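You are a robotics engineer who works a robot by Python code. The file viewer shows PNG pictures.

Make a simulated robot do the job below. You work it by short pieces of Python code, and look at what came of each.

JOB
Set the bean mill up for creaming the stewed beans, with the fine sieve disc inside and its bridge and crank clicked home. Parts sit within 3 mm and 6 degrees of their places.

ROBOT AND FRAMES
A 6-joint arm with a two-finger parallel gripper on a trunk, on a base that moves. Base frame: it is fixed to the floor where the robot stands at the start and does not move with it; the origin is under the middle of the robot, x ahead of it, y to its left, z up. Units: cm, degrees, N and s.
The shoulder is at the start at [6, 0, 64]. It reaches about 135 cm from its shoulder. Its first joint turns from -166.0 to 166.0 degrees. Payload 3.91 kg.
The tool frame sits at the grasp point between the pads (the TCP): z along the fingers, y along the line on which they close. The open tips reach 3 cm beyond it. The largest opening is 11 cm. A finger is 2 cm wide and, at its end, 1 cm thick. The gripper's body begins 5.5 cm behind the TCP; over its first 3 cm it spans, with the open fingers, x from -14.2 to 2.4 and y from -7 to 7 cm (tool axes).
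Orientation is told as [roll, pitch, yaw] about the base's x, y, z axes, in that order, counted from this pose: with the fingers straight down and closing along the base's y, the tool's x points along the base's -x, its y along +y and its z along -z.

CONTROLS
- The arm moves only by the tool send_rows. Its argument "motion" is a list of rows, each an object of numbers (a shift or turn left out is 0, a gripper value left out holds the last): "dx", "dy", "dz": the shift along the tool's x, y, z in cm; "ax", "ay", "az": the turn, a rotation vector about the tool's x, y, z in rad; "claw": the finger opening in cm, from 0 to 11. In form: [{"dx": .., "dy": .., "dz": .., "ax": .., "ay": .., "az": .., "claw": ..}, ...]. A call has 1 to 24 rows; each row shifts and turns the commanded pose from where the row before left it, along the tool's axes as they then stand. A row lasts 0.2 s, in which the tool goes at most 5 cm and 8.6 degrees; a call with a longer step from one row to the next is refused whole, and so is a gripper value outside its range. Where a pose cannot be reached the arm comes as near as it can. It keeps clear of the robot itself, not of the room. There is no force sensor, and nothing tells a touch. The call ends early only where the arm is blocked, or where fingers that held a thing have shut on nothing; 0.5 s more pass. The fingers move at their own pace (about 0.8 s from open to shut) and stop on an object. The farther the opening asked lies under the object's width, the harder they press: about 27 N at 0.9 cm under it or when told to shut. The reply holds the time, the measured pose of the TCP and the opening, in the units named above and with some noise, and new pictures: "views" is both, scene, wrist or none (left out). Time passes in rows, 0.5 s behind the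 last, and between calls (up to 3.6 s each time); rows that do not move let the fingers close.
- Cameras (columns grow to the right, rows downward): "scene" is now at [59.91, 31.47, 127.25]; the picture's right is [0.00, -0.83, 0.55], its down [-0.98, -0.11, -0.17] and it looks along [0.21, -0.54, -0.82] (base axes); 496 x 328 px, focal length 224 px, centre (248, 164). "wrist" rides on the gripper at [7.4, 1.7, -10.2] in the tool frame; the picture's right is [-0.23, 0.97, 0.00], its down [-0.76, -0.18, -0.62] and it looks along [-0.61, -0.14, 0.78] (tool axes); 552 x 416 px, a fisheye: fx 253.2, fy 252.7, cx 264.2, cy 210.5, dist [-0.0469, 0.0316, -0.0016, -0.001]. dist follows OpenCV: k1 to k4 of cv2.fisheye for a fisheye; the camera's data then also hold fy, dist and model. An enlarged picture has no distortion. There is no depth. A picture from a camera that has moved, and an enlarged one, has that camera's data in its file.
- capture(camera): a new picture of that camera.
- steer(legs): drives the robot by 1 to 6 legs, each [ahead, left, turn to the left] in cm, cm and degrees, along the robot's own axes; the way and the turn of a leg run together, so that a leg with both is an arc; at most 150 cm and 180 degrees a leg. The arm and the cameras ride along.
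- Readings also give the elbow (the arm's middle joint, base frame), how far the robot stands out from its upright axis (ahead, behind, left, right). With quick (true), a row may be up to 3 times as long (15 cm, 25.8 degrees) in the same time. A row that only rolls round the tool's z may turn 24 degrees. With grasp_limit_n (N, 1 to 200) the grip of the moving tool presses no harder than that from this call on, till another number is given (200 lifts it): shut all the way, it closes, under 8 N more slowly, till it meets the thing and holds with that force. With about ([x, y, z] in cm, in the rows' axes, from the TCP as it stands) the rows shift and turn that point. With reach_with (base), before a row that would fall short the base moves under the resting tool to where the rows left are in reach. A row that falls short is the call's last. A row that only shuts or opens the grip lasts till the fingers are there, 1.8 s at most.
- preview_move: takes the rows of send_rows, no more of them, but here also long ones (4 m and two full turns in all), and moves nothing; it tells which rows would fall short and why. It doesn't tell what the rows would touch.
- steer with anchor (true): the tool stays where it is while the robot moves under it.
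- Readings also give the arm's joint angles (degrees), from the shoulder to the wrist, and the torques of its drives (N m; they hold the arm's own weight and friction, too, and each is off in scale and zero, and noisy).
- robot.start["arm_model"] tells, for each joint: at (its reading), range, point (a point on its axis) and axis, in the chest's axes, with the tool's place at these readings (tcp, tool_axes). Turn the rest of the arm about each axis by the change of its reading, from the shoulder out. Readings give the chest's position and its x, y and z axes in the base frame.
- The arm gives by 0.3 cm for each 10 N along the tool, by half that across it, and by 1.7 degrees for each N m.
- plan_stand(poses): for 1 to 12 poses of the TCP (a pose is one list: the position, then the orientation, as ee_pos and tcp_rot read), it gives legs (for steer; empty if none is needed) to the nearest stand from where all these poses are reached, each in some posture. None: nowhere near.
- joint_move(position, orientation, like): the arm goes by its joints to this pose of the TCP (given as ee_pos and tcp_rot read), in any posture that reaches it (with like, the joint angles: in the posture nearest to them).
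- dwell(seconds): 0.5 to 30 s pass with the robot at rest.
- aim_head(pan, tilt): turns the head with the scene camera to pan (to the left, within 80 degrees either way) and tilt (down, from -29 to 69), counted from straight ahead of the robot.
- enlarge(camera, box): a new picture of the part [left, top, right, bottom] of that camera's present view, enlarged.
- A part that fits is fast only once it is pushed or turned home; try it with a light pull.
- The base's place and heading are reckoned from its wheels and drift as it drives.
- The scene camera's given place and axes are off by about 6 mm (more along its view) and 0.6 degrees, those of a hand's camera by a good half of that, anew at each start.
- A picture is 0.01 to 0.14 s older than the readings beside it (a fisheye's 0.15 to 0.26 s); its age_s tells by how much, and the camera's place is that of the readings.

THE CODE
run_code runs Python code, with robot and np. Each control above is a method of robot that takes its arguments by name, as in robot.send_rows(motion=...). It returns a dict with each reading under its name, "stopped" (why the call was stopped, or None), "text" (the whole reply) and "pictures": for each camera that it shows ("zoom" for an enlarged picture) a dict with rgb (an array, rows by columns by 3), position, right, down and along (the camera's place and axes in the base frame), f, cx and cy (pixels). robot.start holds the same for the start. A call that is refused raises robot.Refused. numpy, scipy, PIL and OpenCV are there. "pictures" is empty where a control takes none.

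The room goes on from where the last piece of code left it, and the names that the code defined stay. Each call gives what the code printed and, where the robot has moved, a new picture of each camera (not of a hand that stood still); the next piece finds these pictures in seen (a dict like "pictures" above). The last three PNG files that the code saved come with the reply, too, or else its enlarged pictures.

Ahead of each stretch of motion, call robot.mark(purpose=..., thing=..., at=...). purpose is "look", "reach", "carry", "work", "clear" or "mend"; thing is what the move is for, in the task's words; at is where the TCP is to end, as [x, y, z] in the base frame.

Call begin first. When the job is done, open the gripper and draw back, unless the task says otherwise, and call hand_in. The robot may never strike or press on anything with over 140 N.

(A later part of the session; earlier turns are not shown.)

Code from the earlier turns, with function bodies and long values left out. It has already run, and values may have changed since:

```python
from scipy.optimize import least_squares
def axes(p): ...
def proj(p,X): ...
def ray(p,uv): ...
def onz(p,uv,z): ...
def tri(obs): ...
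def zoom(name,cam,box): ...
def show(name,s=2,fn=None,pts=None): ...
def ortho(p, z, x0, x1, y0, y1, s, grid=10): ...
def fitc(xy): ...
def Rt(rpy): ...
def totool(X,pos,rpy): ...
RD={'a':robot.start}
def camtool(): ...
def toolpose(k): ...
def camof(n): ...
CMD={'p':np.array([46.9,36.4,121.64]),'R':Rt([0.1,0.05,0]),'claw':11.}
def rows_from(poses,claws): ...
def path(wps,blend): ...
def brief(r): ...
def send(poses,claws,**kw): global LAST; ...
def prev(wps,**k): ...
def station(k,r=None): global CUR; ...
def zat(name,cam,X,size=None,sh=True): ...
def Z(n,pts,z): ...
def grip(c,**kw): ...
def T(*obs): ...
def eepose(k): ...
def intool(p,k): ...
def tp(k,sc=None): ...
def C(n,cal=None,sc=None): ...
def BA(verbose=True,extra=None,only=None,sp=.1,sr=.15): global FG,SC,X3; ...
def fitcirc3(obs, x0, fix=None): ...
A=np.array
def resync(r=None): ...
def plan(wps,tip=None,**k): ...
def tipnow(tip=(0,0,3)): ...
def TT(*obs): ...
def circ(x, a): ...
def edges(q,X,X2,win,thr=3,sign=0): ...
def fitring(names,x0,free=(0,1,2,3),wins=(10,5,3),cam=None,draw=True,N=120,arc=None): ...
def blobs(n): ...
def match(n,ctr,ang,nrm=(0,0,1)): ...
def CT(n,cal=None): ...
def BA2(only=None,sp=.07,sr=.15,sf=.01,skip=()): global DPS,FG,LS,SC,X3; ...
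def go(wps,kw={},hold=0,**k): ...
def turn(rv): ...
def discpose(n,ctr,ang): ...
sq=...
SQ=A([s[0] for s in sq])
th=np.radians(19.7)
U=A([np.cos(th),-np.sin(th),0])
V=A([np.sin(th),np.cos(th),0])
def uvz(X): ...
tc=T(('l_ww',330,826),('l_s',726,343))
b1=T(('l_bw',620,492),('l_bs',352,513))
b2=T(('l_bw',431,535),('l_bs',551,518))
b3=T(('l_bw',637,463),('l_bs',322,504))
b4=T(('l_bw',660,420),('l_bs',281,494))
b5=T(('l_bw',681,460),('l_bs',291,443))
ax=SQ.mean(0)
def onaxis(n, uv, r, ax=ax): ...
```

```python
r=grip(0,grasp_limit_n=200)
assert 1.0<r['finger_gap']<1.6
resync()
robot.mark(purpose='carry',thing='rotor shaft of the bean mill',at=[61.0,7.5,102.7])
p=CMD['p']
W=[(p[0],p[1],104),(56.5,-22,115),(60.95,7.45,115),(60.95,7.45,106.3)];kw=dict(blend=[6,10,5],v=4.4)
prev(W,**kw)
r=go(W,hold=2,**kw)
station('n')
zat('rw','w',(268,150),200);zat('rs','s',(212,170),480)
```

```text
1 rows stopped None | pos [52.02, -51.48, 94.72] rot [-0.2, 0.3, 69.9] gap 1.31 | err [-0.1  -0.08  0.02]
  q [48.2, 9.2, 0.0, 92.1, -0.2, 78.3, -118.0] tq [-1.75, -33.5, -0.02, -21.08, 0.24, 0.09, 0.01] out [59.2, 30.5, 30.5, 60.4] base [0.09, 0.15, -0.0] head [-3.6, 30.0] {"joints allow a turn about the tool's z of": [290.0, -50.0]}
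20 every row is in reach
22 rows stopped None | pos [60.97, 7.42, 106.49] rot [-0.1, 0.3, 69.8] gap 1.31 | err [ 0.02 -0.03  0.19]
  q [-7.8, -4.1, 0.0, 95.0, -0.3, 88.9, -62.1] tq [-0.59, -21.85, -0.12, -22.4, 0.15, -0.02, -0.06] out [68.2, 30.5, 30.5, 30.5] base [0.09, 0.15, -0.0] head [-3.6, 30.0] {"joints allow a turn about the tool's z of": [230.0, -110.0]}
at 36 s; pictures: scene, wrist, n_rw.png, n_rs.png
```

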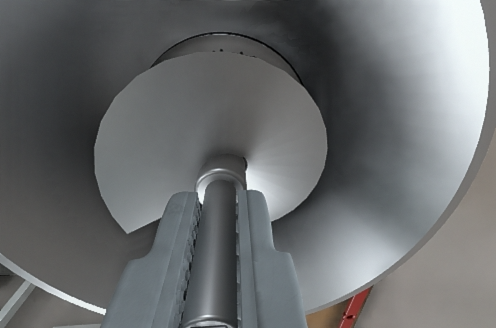

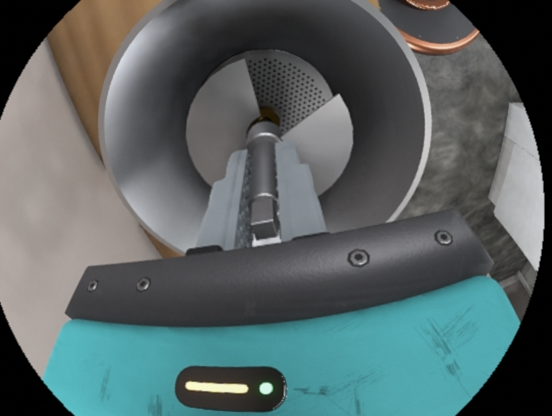

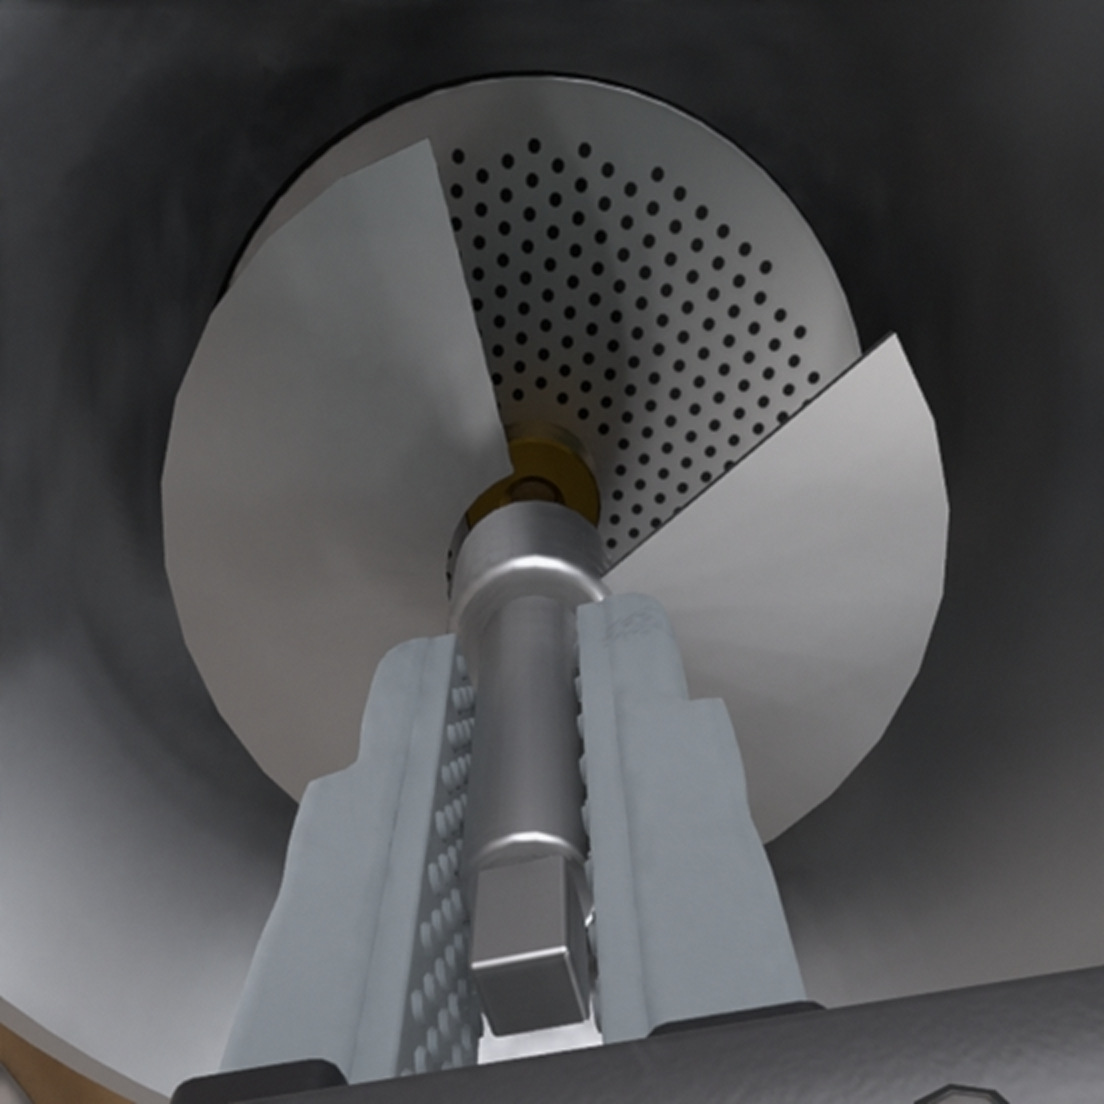

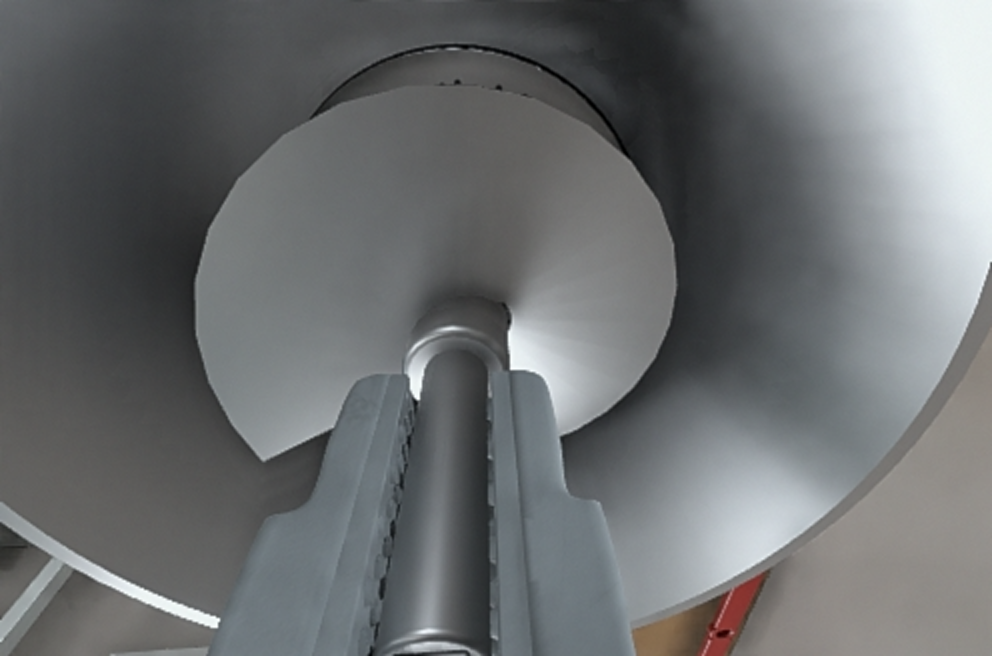

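```python
def fitbody(obs,x0,cam=None,prior=None):
    # obs: (model point, name, u, v); pose = pos + rotvec(deg)
    cam=cam or C;Q={n:cam(n) for _,n,_,_ in obs};D=[ray(Q[n],(u/2,v/2))[0] for _,n,u,v in obs]
    def f(x):
        Rm=turn(x[3:]);out=[]
        for (m,n,u,v),d in zip(obs,D):
            e=x[:3]+Rm@np.array(m,float)-Q[n]['position'];out.append(e-d*(e@d))
        if prior is not None: out.append((x-A(x0))*A(prior))
        return np.concatenate(out)
    s=least_squares(f,A(x0,float));print('body',s.x,'res',np.linalg.norm(s.fun[:3*len(obs)].reshape(-1,3),axis=1));return s.x
PIN=A([52.13,-51.39,87.7])
BH=T(('l_rw',965,388),('l_rs',258,321))[0]-PIN;BL=T(('l_rw',509,190),('l_rs',504,382))[0]-PIN;SM=SQ-PIN
print(np.linalg.norm(BH[:2]),np.linalg.norm(BL[:2]))
xm=fitbody([(SM[0],'m_rw',501,830),(SM[1],'m_rw',577,817),(SM[2],'m_rw',595,875),(SM[3],'m_rw',522,887),(BH,'m_rw',843,327),(BL,'m_rw',472,171)],list(PIN)+[0,0,0])
xr=fitbody([(SM[0],'n_rw',472,966),(SM[1],'n_rw',566,950),(SM[2],'n_rw',588,1021),(SM[3],'n_rw',495,1037),(BH,'n_rw',894,333),(BL,'n_rw',429,139),(BH,'n_rs',263,462)],[61,7.5,99.5,0,0,0])
t,R=tp('n');PT=R.T@(xr[:3]-t);print('pin in tool',PT,'at pick',totool(xm[:3],RD['m']['ee_pos'],RD['m']['tcp_rot']))
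zat('hw','w',(280,92),100)
X,_=discpose('n_hw',(61.01,7.56,95.41),-7.8)
b,L=match('n_hw',A([61.01,7.56,95.41]),-7.8);print('planar',np.mean(onz(C('n_hw'),b,95.41)-L*LS@turn([0,0,-7.85]).T,0))
x=fitring(['n_rs'],[61.01,7.56,95.41,6.0],free=(0,1),wins=(2,2),arc=(35,110),draw=False)
```

```text
5.550520459948332 5.546403228727663
body [ 51.98 -51.59  87.7    0.16  -0.36  -0.18] res [0.01 0.01 0.01 0.   0.   0.  ]
body [60.93  7.34 99.28 -0.65  0.21  0.29] res [0.   0.01 0.01 0.03 0.03 0.01 0.04]
pin in tool [0.05 0.02 7.21] at pick [ 0.07 -0.03  7.03]
n_hw 135 133 [-0.5  -0.1   0.15] 0.0038
   [61.09  7.43 95.41] [ 0.31 -0.26 -8.01] in tool [-0.11 -0.09 11.08] [0.65 0.09]
n_hw 135 133 [-0.5  -0.1   0.15] 0.0038
planar [61.08  7.43 95.41]
ring [61.015, 7.532, 95.41, 6.0] tilt [0. 0.] n 109 med 0.25
at 36 s; pictures: n_hw.png
```

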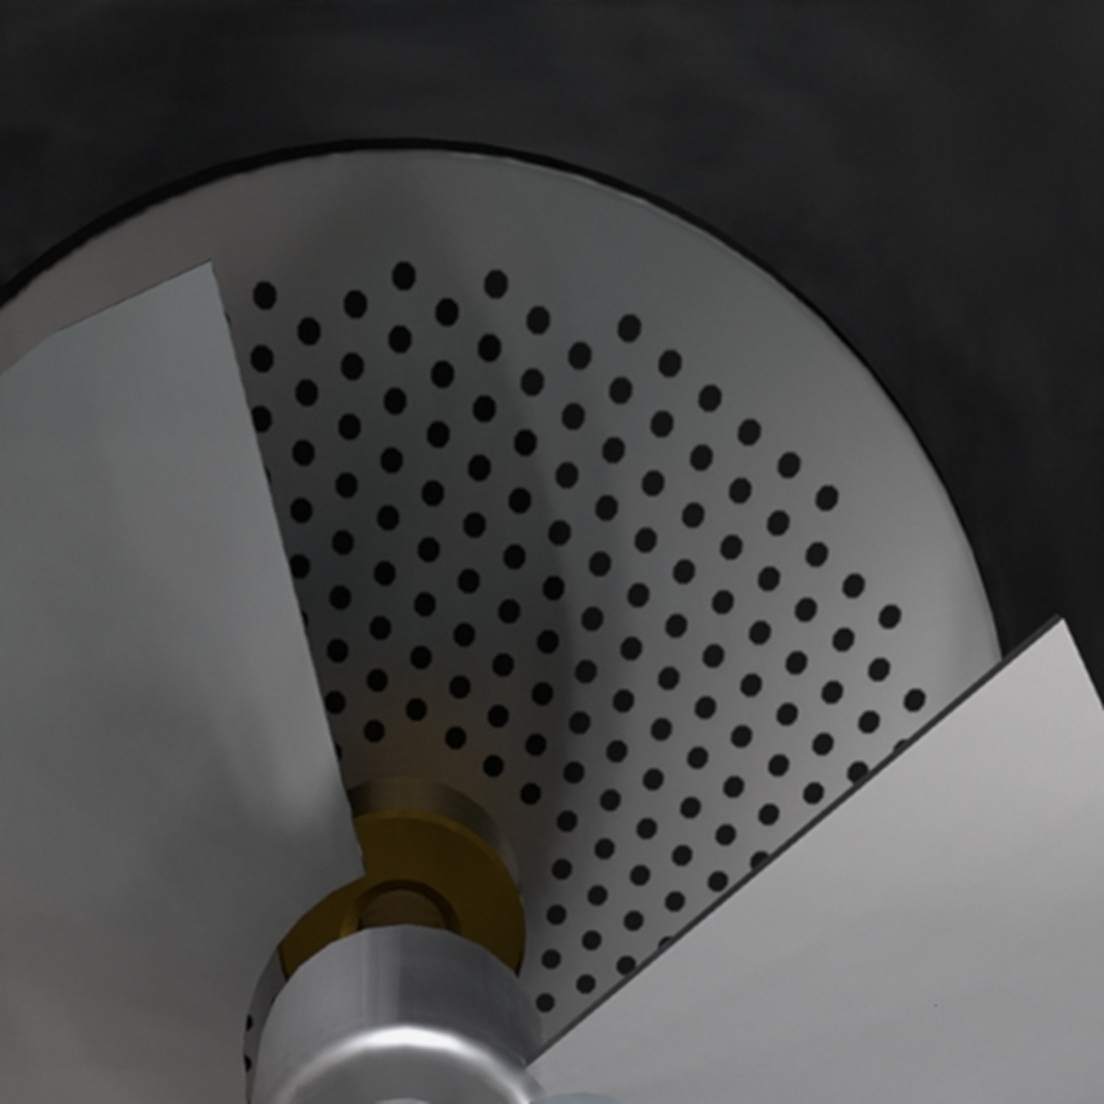

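```python
resync()
r=go([(61.07,7.45,97.1)],tip=PT,R=turn([.4,-.2,0])@CMD['R'],v=.9,hold=2)
station('o');print(tipnow(PT))
zat('hw','w',(280,92),110);zat('rw','w',(268,150),200);zat('rs','s',(212,170),480)
X,_=discpose('o_hw',(61.08,7.43,95.41),-7.9)
```

```text
6 rows stopped None | pos [61.02, 7.43, 104.13] rot [-0.1, -0.2, 69.9] gap 1.31 | err [-0.06 -0.05 -0.18]
  q [-7.8, -4.2, 0.0, 97.5, 0.1, 86.4, -62.1] tq [-0.53, -21.46, -0.13, -22.45, 0.13, -0.01, -0.06] out [68.2, 30.5, 30.5, 30.5] base [0.09, 0.15, -0.0] head [-3.6, 30.0] {"joints allow a turn about the tool's z of": [230.0, -110.0]}
[61.    7.41 96.92]
o_hw 116 115 [ 0.   -0.    0.15] 0.0044
   [61.08  7.33 95.24] [ 0.35 -0.39 -7.94] in tool [ 0.11 -0.07  8.89] [0.22 0.21]
at 37 s; pictures: scene, wrist, o_hw.png, o_rw.png, o_rs.png
```

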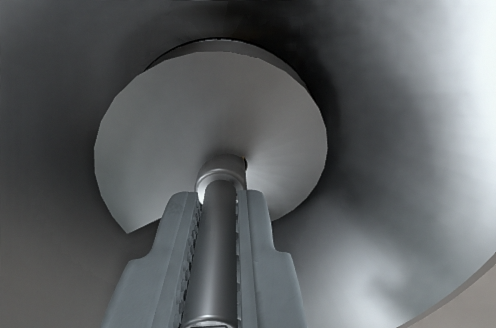

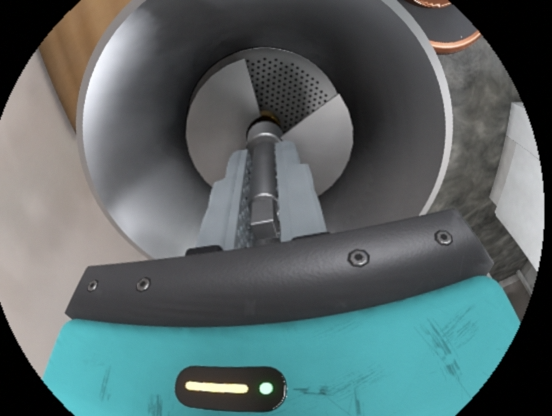

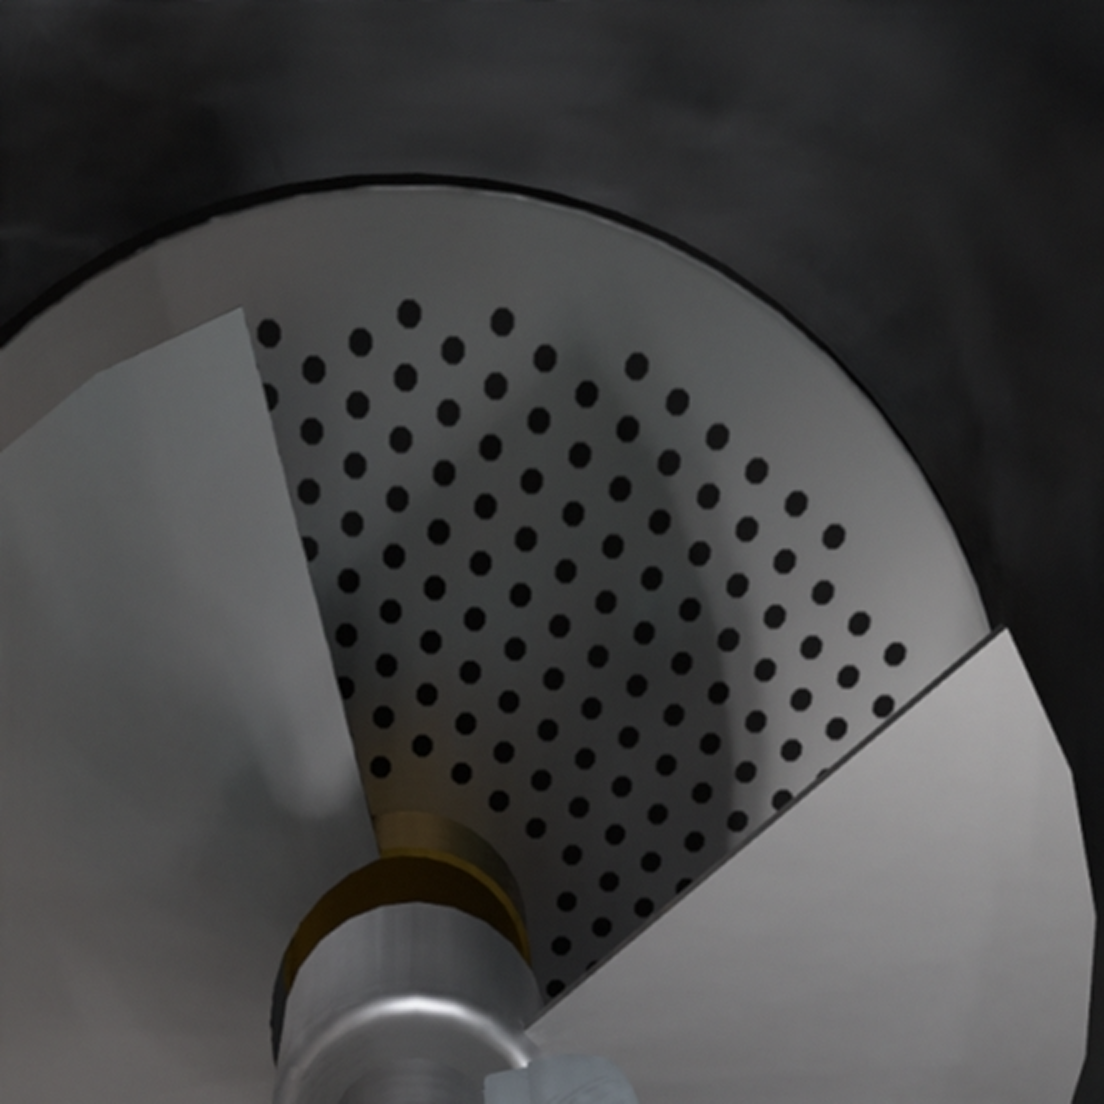

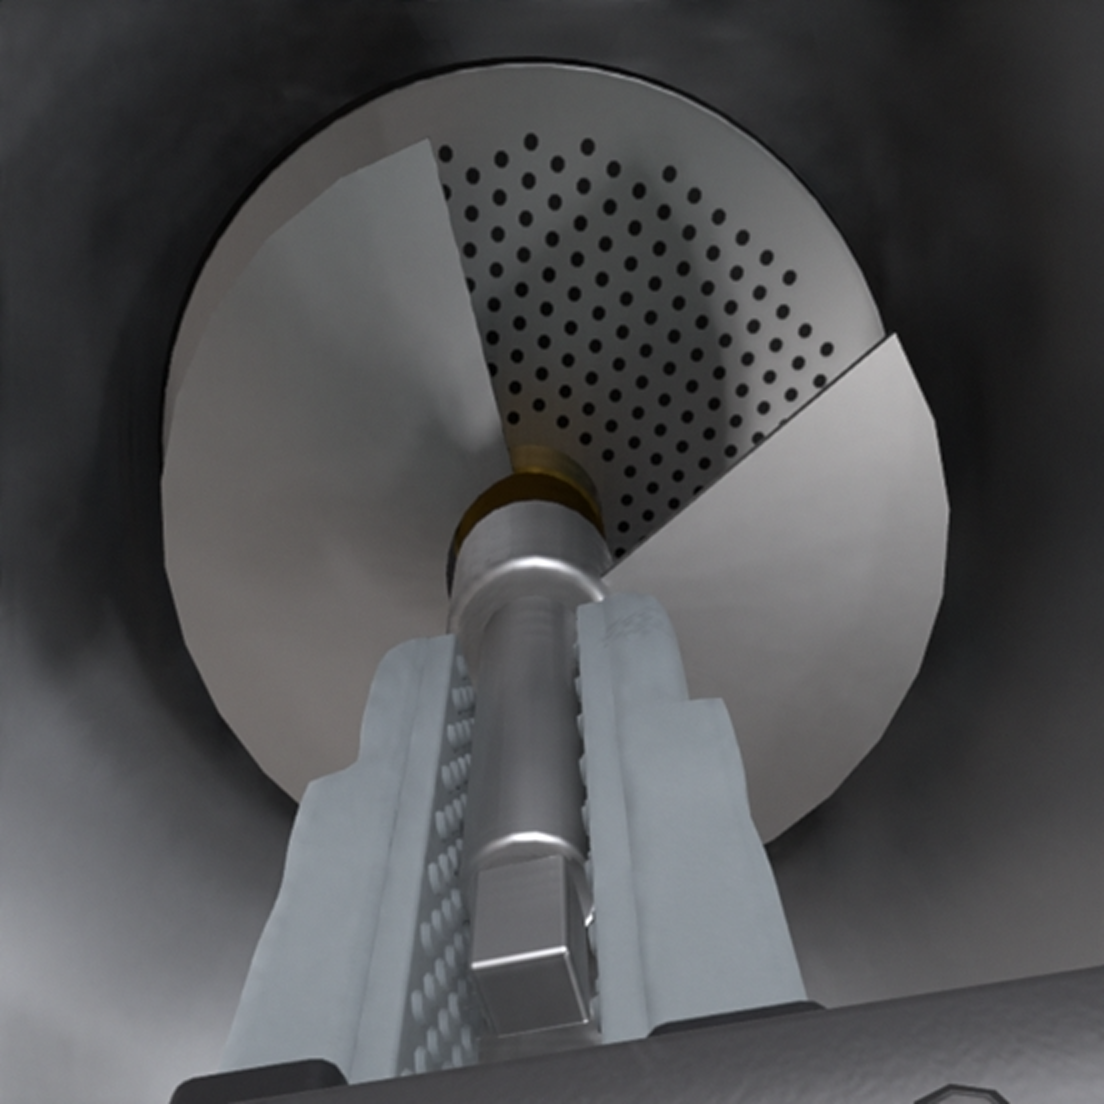

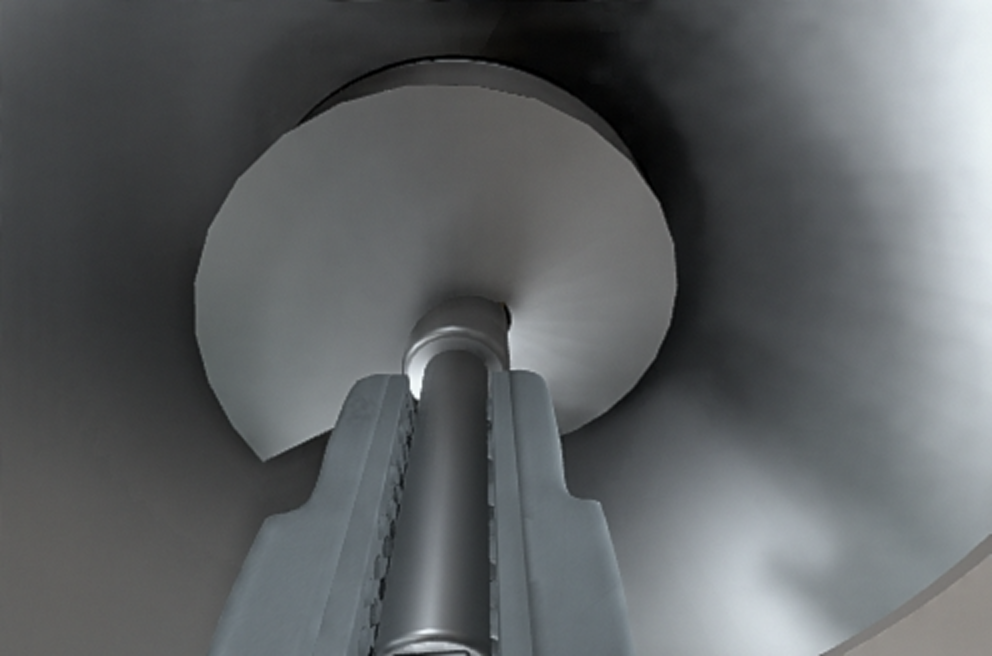

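```python
resync()
r=go([CMD['p']+[.07,-.03,-1.65]],v=.45,hold=2)
station('p');print(tipnow(PT))
zat('hw','w',(280,100),110);zat('rw','w',(268,150),200);zat('rs','s',(212,170),480)
X,_=discpose('p_hw',(61.08,7.38,95.35),-7.9)
```

```text
8 rows stopped None | pos [61.19, 7.51, 103.03] rot [-0.2, -0.1, 69.9] gap 1.31 | err [0.1  0.11 0.55]
  q [-7.8, -4.1, 0.0, 98.6, -0.1, 85.2, -62.0] tq [-1.29, -15.34, -0.08, -15.59, 0.35, -0.06, -0.07] out [68.2, 30.5, 30.5, 30.5] base [0.09, 0.15, -0.0] head [-3.6, 30.0] {"joints allow a turn about the tool's z of": [230.0, -110.0]}
[61.18  7.47 95.82]
p_hw 103 100 [-0.5  -0.15 -0.1 ] 0.0031
   [61.24  7.48 95.36] [-0.16 -0.44 -7.98] in tool [ 0.02 -0.03  7.67] [-0.17  0.26]
at 39 s; pictures: scene, wrist, p_hw.png, p_rw.png, p_rs.png
```

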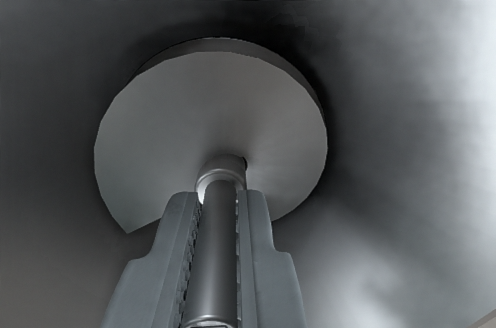

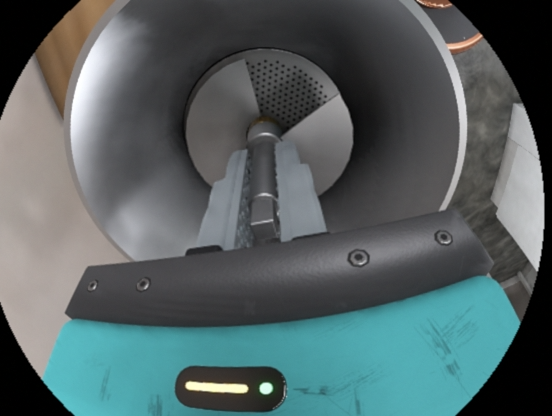

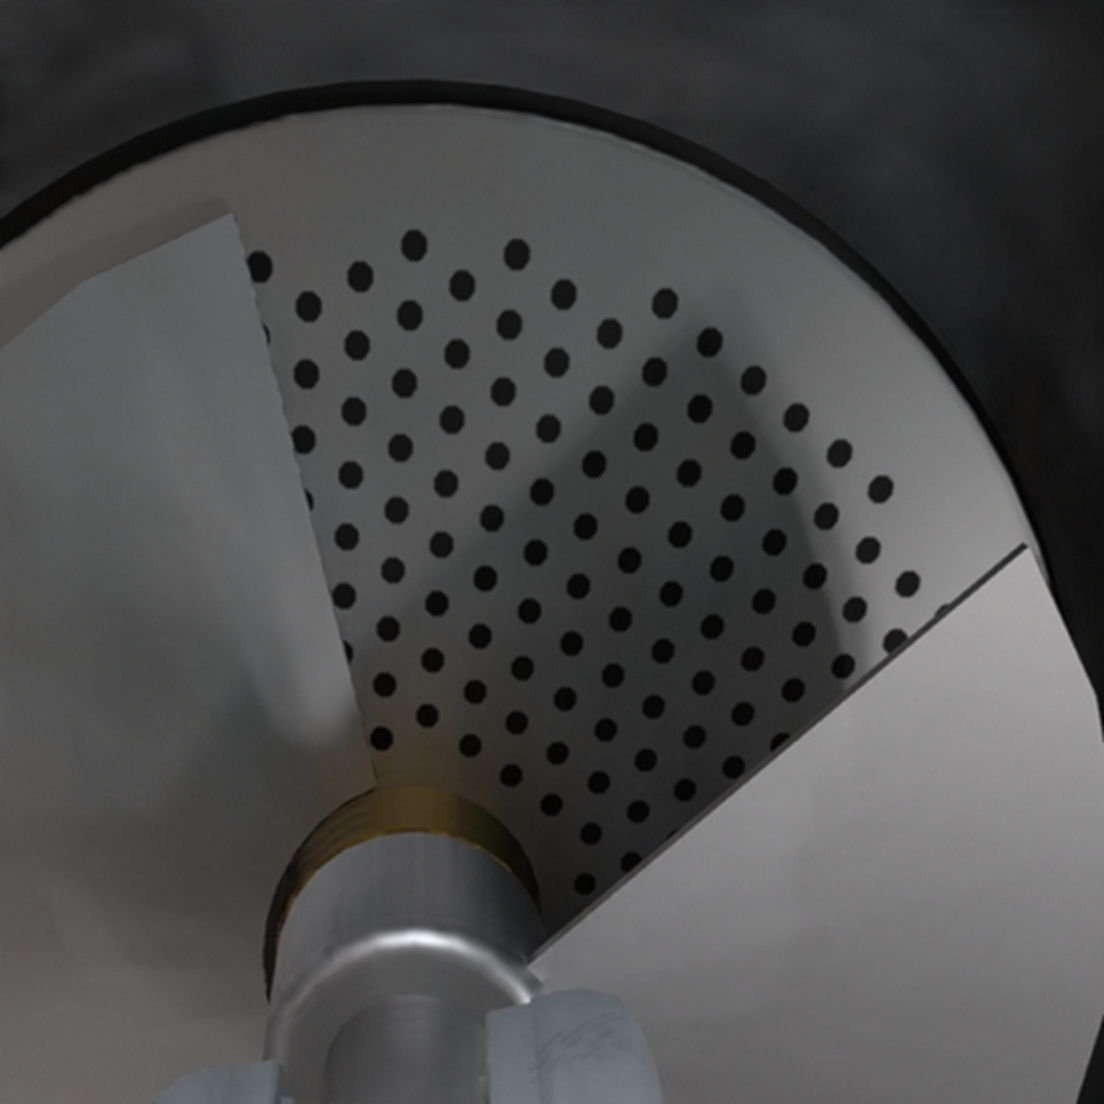

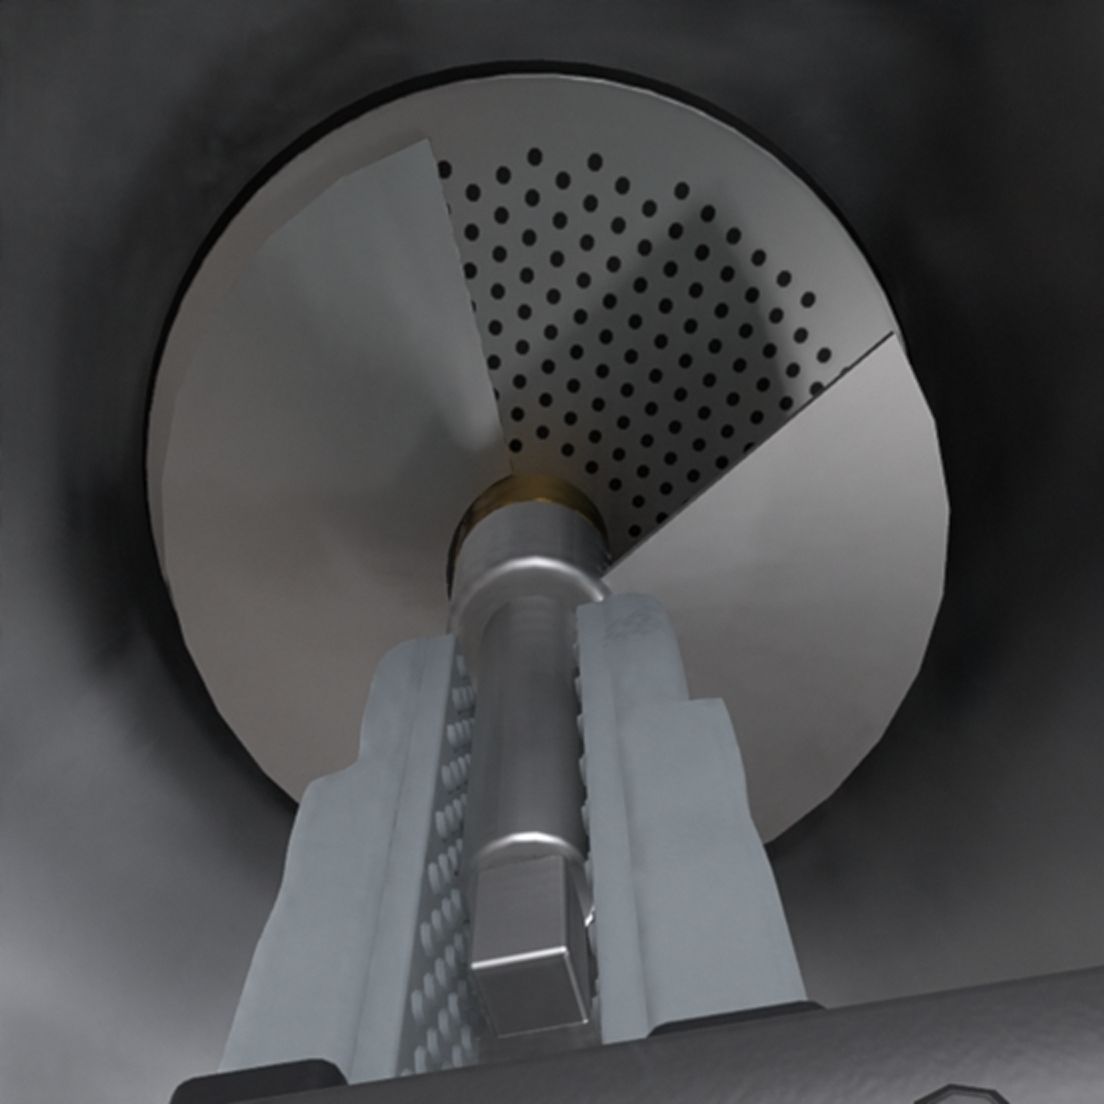

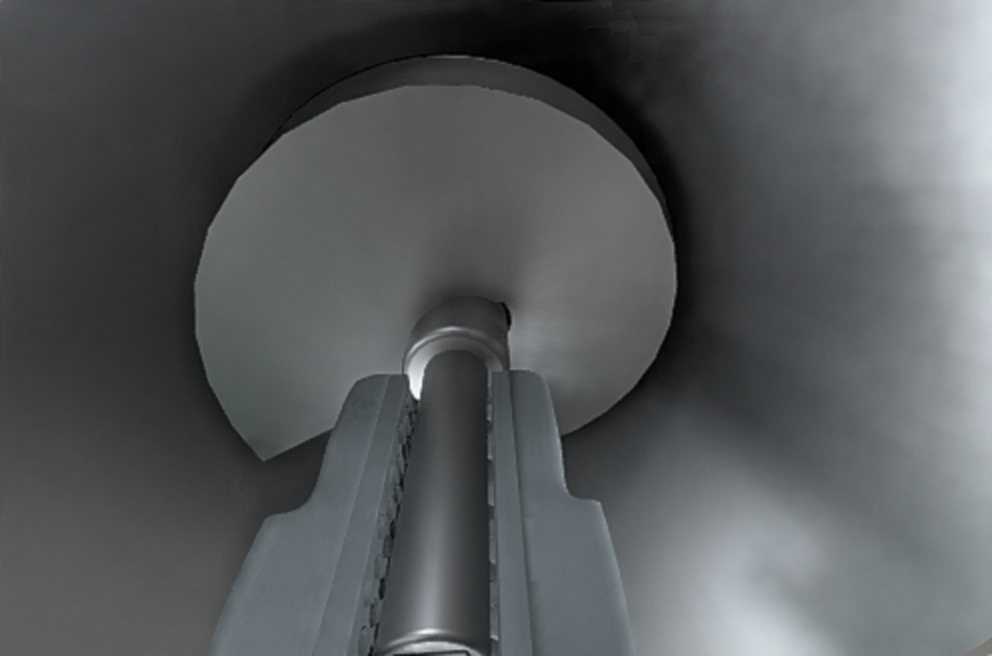

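```python
robot.mark(purpose='clear',thing='rotor shaft of the bean mill',at=[61.1,7.5,111])
p=CMD['p'];R=CMD['R']
r=send([(p+[0,0,.25],R),(p+[0,0,.45],R),(p+[0,0,.6],R)],[1.6,3.2,4.6])
station('q')
zat('rw','w',(268,150),200);zat('rs','s',(212,170),480)
```

```text
3 rows stopped None | pos [61.04, 7.55, 103.15] rot [-0.3, -0.2, 69.9] gap 4.66 | err [-0.05  0.15  0.07]
  q [-7.8, -4.3, 0.0, 98.6, 0.1, 85.2, -62.1] tq [-1.21, -20.9, -0.1, -21.66, 0.13, -0.02, 0.0] out [68.1, 30.5, 30.5, 30.5] base [0.09, 0.15, -0.0] head [-3.6, 30.0] {"joints allow a turn about the tool's z of": [230.0, -110.0]}
at 40 s; pictures: scene, wrist, q_rw.png, q_rs.png
```

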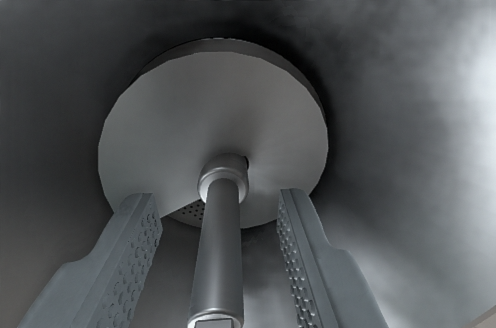

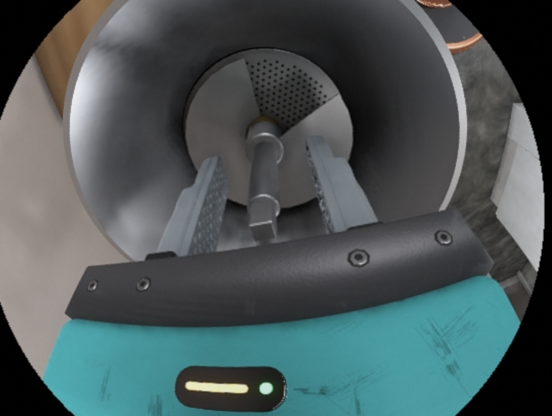

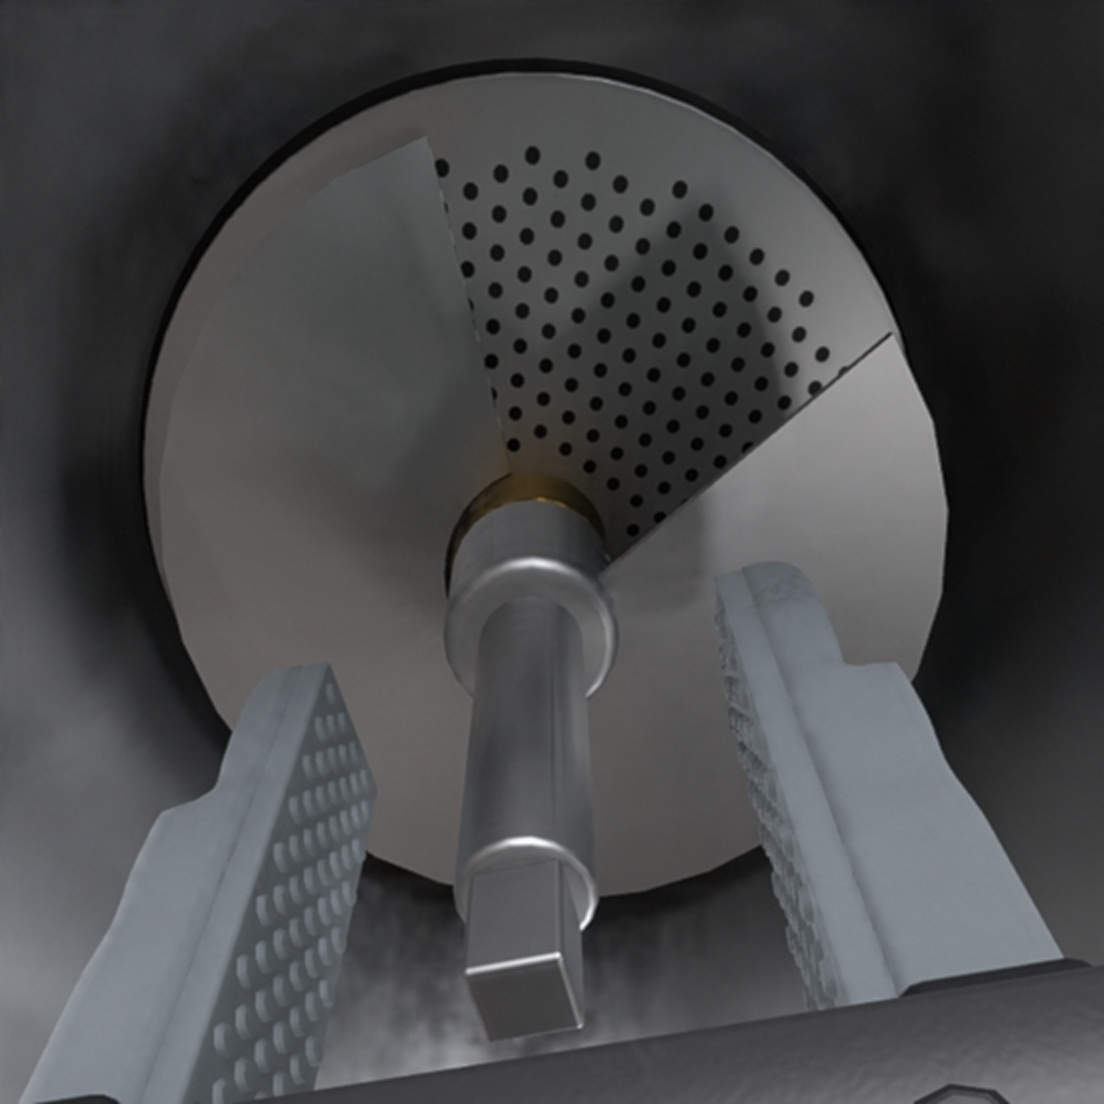

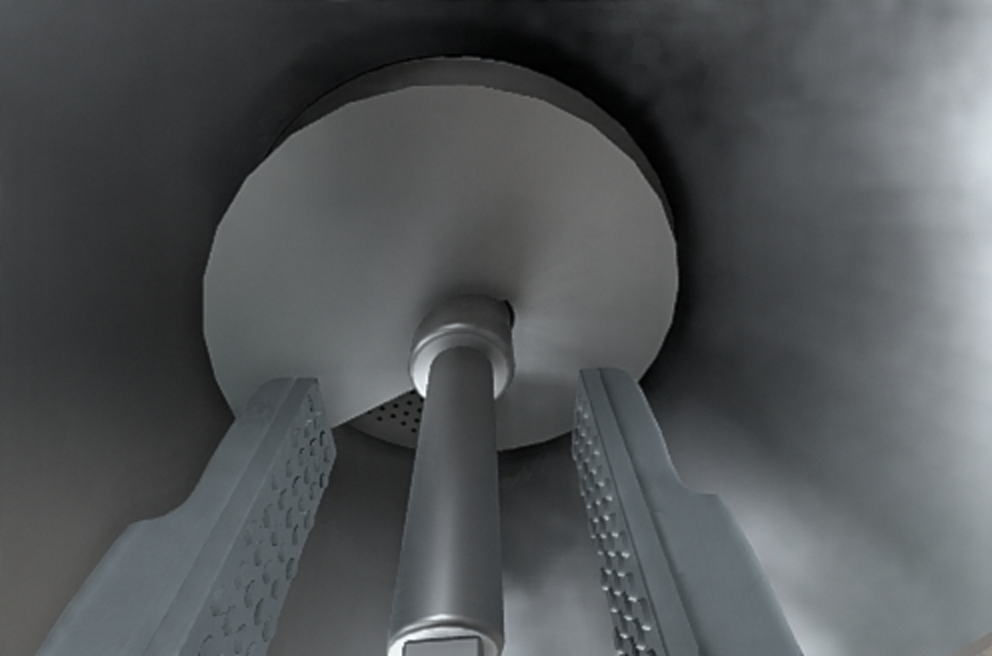

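```python
def W3(u,v,z): return u*U+v*V+[0,0,z]
resync()
W=[(61.04,7.5,111.5),W3(73.5,-12,109),W3(75.6,-17.4,104),W3(75.6,-17.4,96)];kw=dict(rpy=[0,0,70],claw=8.6,blend=[3.5,12,5],v=4.5,cl=(.1,.8))
prev(W,**kw)
robot.mark(purpose='reach',thing='bridge',at=list(W3(75.8,-17.4,89.5)))
r=go(W,hold=2,**kw);print(uvz(A(r['ee_pos'])))
station('r')
zat('bw','w',W3(78.2,-17.4,87.8),110);zat('bs','s',W3(78.2,-17.4,87.8),160)
```

```text
17 every row is in reach
19 rows stopped None | pos [65.41, -42.08, 95.93] rot [0.1, -0.1, 69.9] gap 8.63 | err [ 0.1  -0.21 -0.07]
  q [35.3, 12.9, 0.0, 86.1, 0.2, 81.0, -105.3] tq [-1.24, -38.96, 0.02, -21.29, 0.06, 0.05, 0.02] out [72.7, 30.5, 30.5, 51.0] base [0.09, 0.15, -0.0] head [-3.6, 30.0] {"joints allow a turn about the tool's z of": [270.0, -60.0]}
[[ 75.77 -17.57  95.93]]
at 44 s; pictures: scene, wrist, r_bw.png, r_bs.png
```

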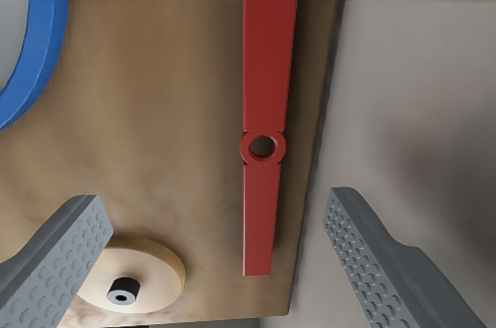

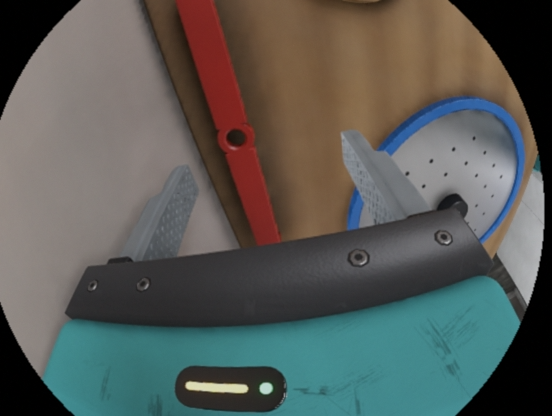

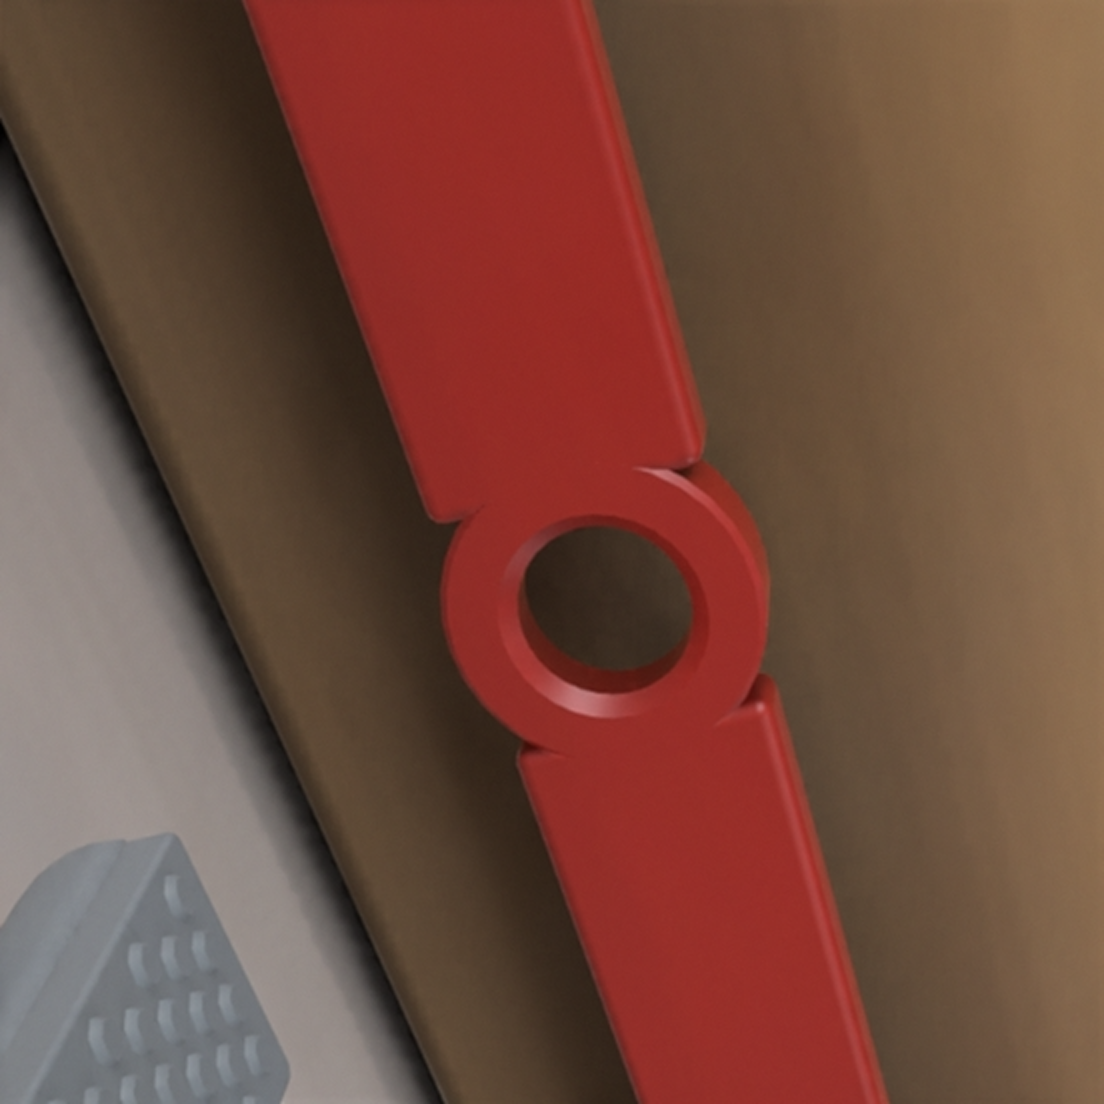

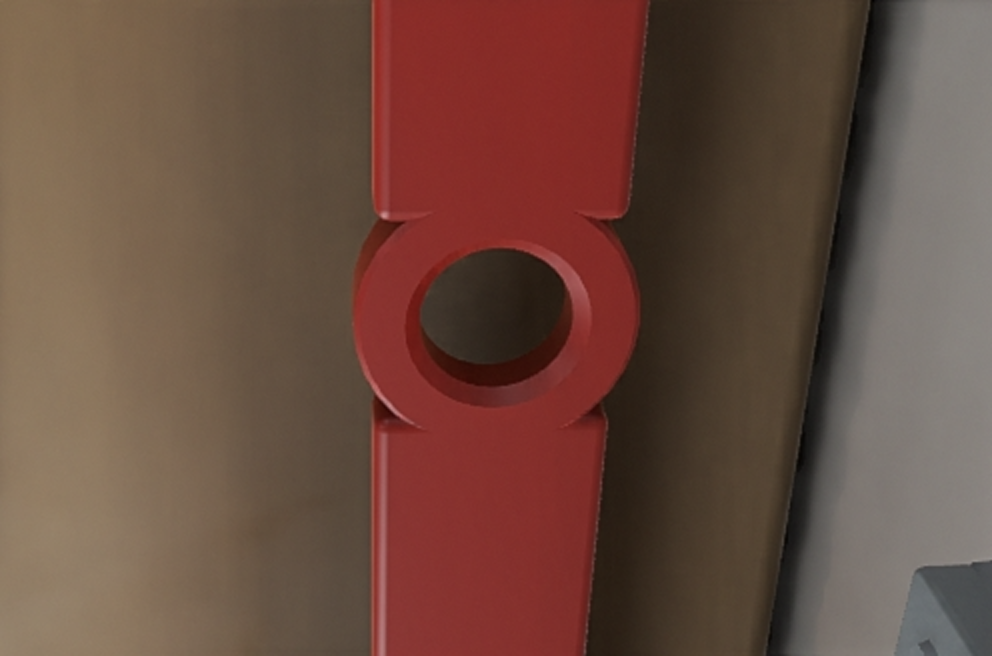

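```python
bh=T(('r_bw',603,616),('r_bs',498,323));print(bh,uvz(bh[0]))
zb=bh[0][2]
x=fitring(['r_bw','r_bs'],list(bh[0])+[.95],wins=(4,3,2),draw=False)
print('boss',fitc(Z('r_bs',[(354,318),(640,315),(385,400),(610,395),(615,240)],zb-.1)),'bore',fitc(Z('r_bs',[(420,317),(572,317),(496,248),(493,387)],zb-.2)))
print('edges s',uvz(Z('r_bs',[(388,0),(648,0),(385,215),(626,215),(383,425),(607,425),(380,655),(587,655)],zb-.05)))
print('edges w',uvz(Z('r_bw',[(244,0),(580,0),(640,1103),(872,1103)],zb-.05)))
print('end',uvz(onz(C('r_s'),[(244,275.5),(270,275)],zb)))
print('table edge',uvz(Z('r_bs',[(870,0),(768,655)],85.8)),uvz(Z('r_bw',[(0,115),(445,1103)],85.8)))
print('seats',uvz(A([X3[k] for k in ['s1a','s1b','s1c','s1d','s2a','s2b','s2c','s2d']])))
print('seat inner', uvz(Z('a_seat1',[(440,168),(543,222),(362,377)],103.02)))
```

```text
(array([ 67.75, -42.7 ,  87.69]), [0.02, 0.02]) [[ 78.18 -17.36  87.69]]
ring [67.731, -42.681, 87.753, 0.908] tilt [0. 0.] n 168 med 0.14
boss (array([ 67.76, -42.79]), np.float64(1.4061708126681545), np.float64(0.016903674856854112)) bore (array([ 67.75, -42.76]), np.float64(0.7591135298735152), np.float64(0.0027249952805659715))
edges s [[ 77.14 -14.27  87.64]
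 [ 79.41 -14.29  87.64]
 [ 77.1  -16.24  87.64]
 [ 79.38 -16.29  87.64]
 [ 77.07 -18.51  87.64]
 [ 79.37 -18.58  87.64]
 [ 77.02 -21.49  87.64]
 [ 79.37 -21.6   87.64]]
edges w [[ 79.26 -22.41  87.64]
 [ 76.88 -21.82  87.64]
 [ 79.41 -12.36  87.64]
 [ 77.13 -11.81  87.64]]
end [[ 76.94 -29.68  87.69]
 [ 79.23 -29.8   87.69]]
table edge [[ 82.11 -14.76  85.8 ]
 [ 82.2  -23.24  85.8 ]] [[ 82.1  -21.95  85.8 ]
 [ 82.09 -11.67  85.8 ]]
seats [[ 56.93  39.29 103.95]
 [ 53.33  39.3  103.97]
 [ 53.33  37.92 104.02]
 [ 56.95  37.88 103.94]
 [ 53.41  15.63 104.  ]
 [ 53.4   16.99 103.95]
 [ 56.94  17.06 104.03]
 [ 56.89  15.75 104.09]]
seat inner [[ 56.44  39.2  103.02]
 [ 56.47  37.82 103.02]
 [ 53.92  39.23 103.02]]
at 44 s; pictures: none, as the robot has not moved
```

```python
resync()
r=go([W3(75.85,-17.38,89.35)],rpy=[0,0,69.7],v=1.8,hold=1);print(uvz(A(r['ee_pos'])))
station('s')
zat('bw','w',W3(78.2,-17.4,87.7),130);zat('bs','s',W3(78.2,-17.4,87.7),240)
```

```text
7 rows stopped None | pos [65.66, -41.83, 89.35] rot [0.1, -0.1, 69.9] gap 8.63 | err [0.11 0.1  0.  ]
  q [35.1, 13.7, 0.0, 91.9, 0.2, 74.3, -105.1] tq [-1.03, -38.53, -0.27, -20.94, 0.12, -0.09, -0.02] out [72.8, 30.5, 30.5, 50.8] base [0.09, 0.15, -0.0] head [-3.6, 30.0] {"joints allow a turn about the tool's z of": [270.0, -60.0]}
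[[ 75.92 -17.25  89.35]]
at 46 s; pictures: scene, wrist, s_bw.png, s_bs.png
```

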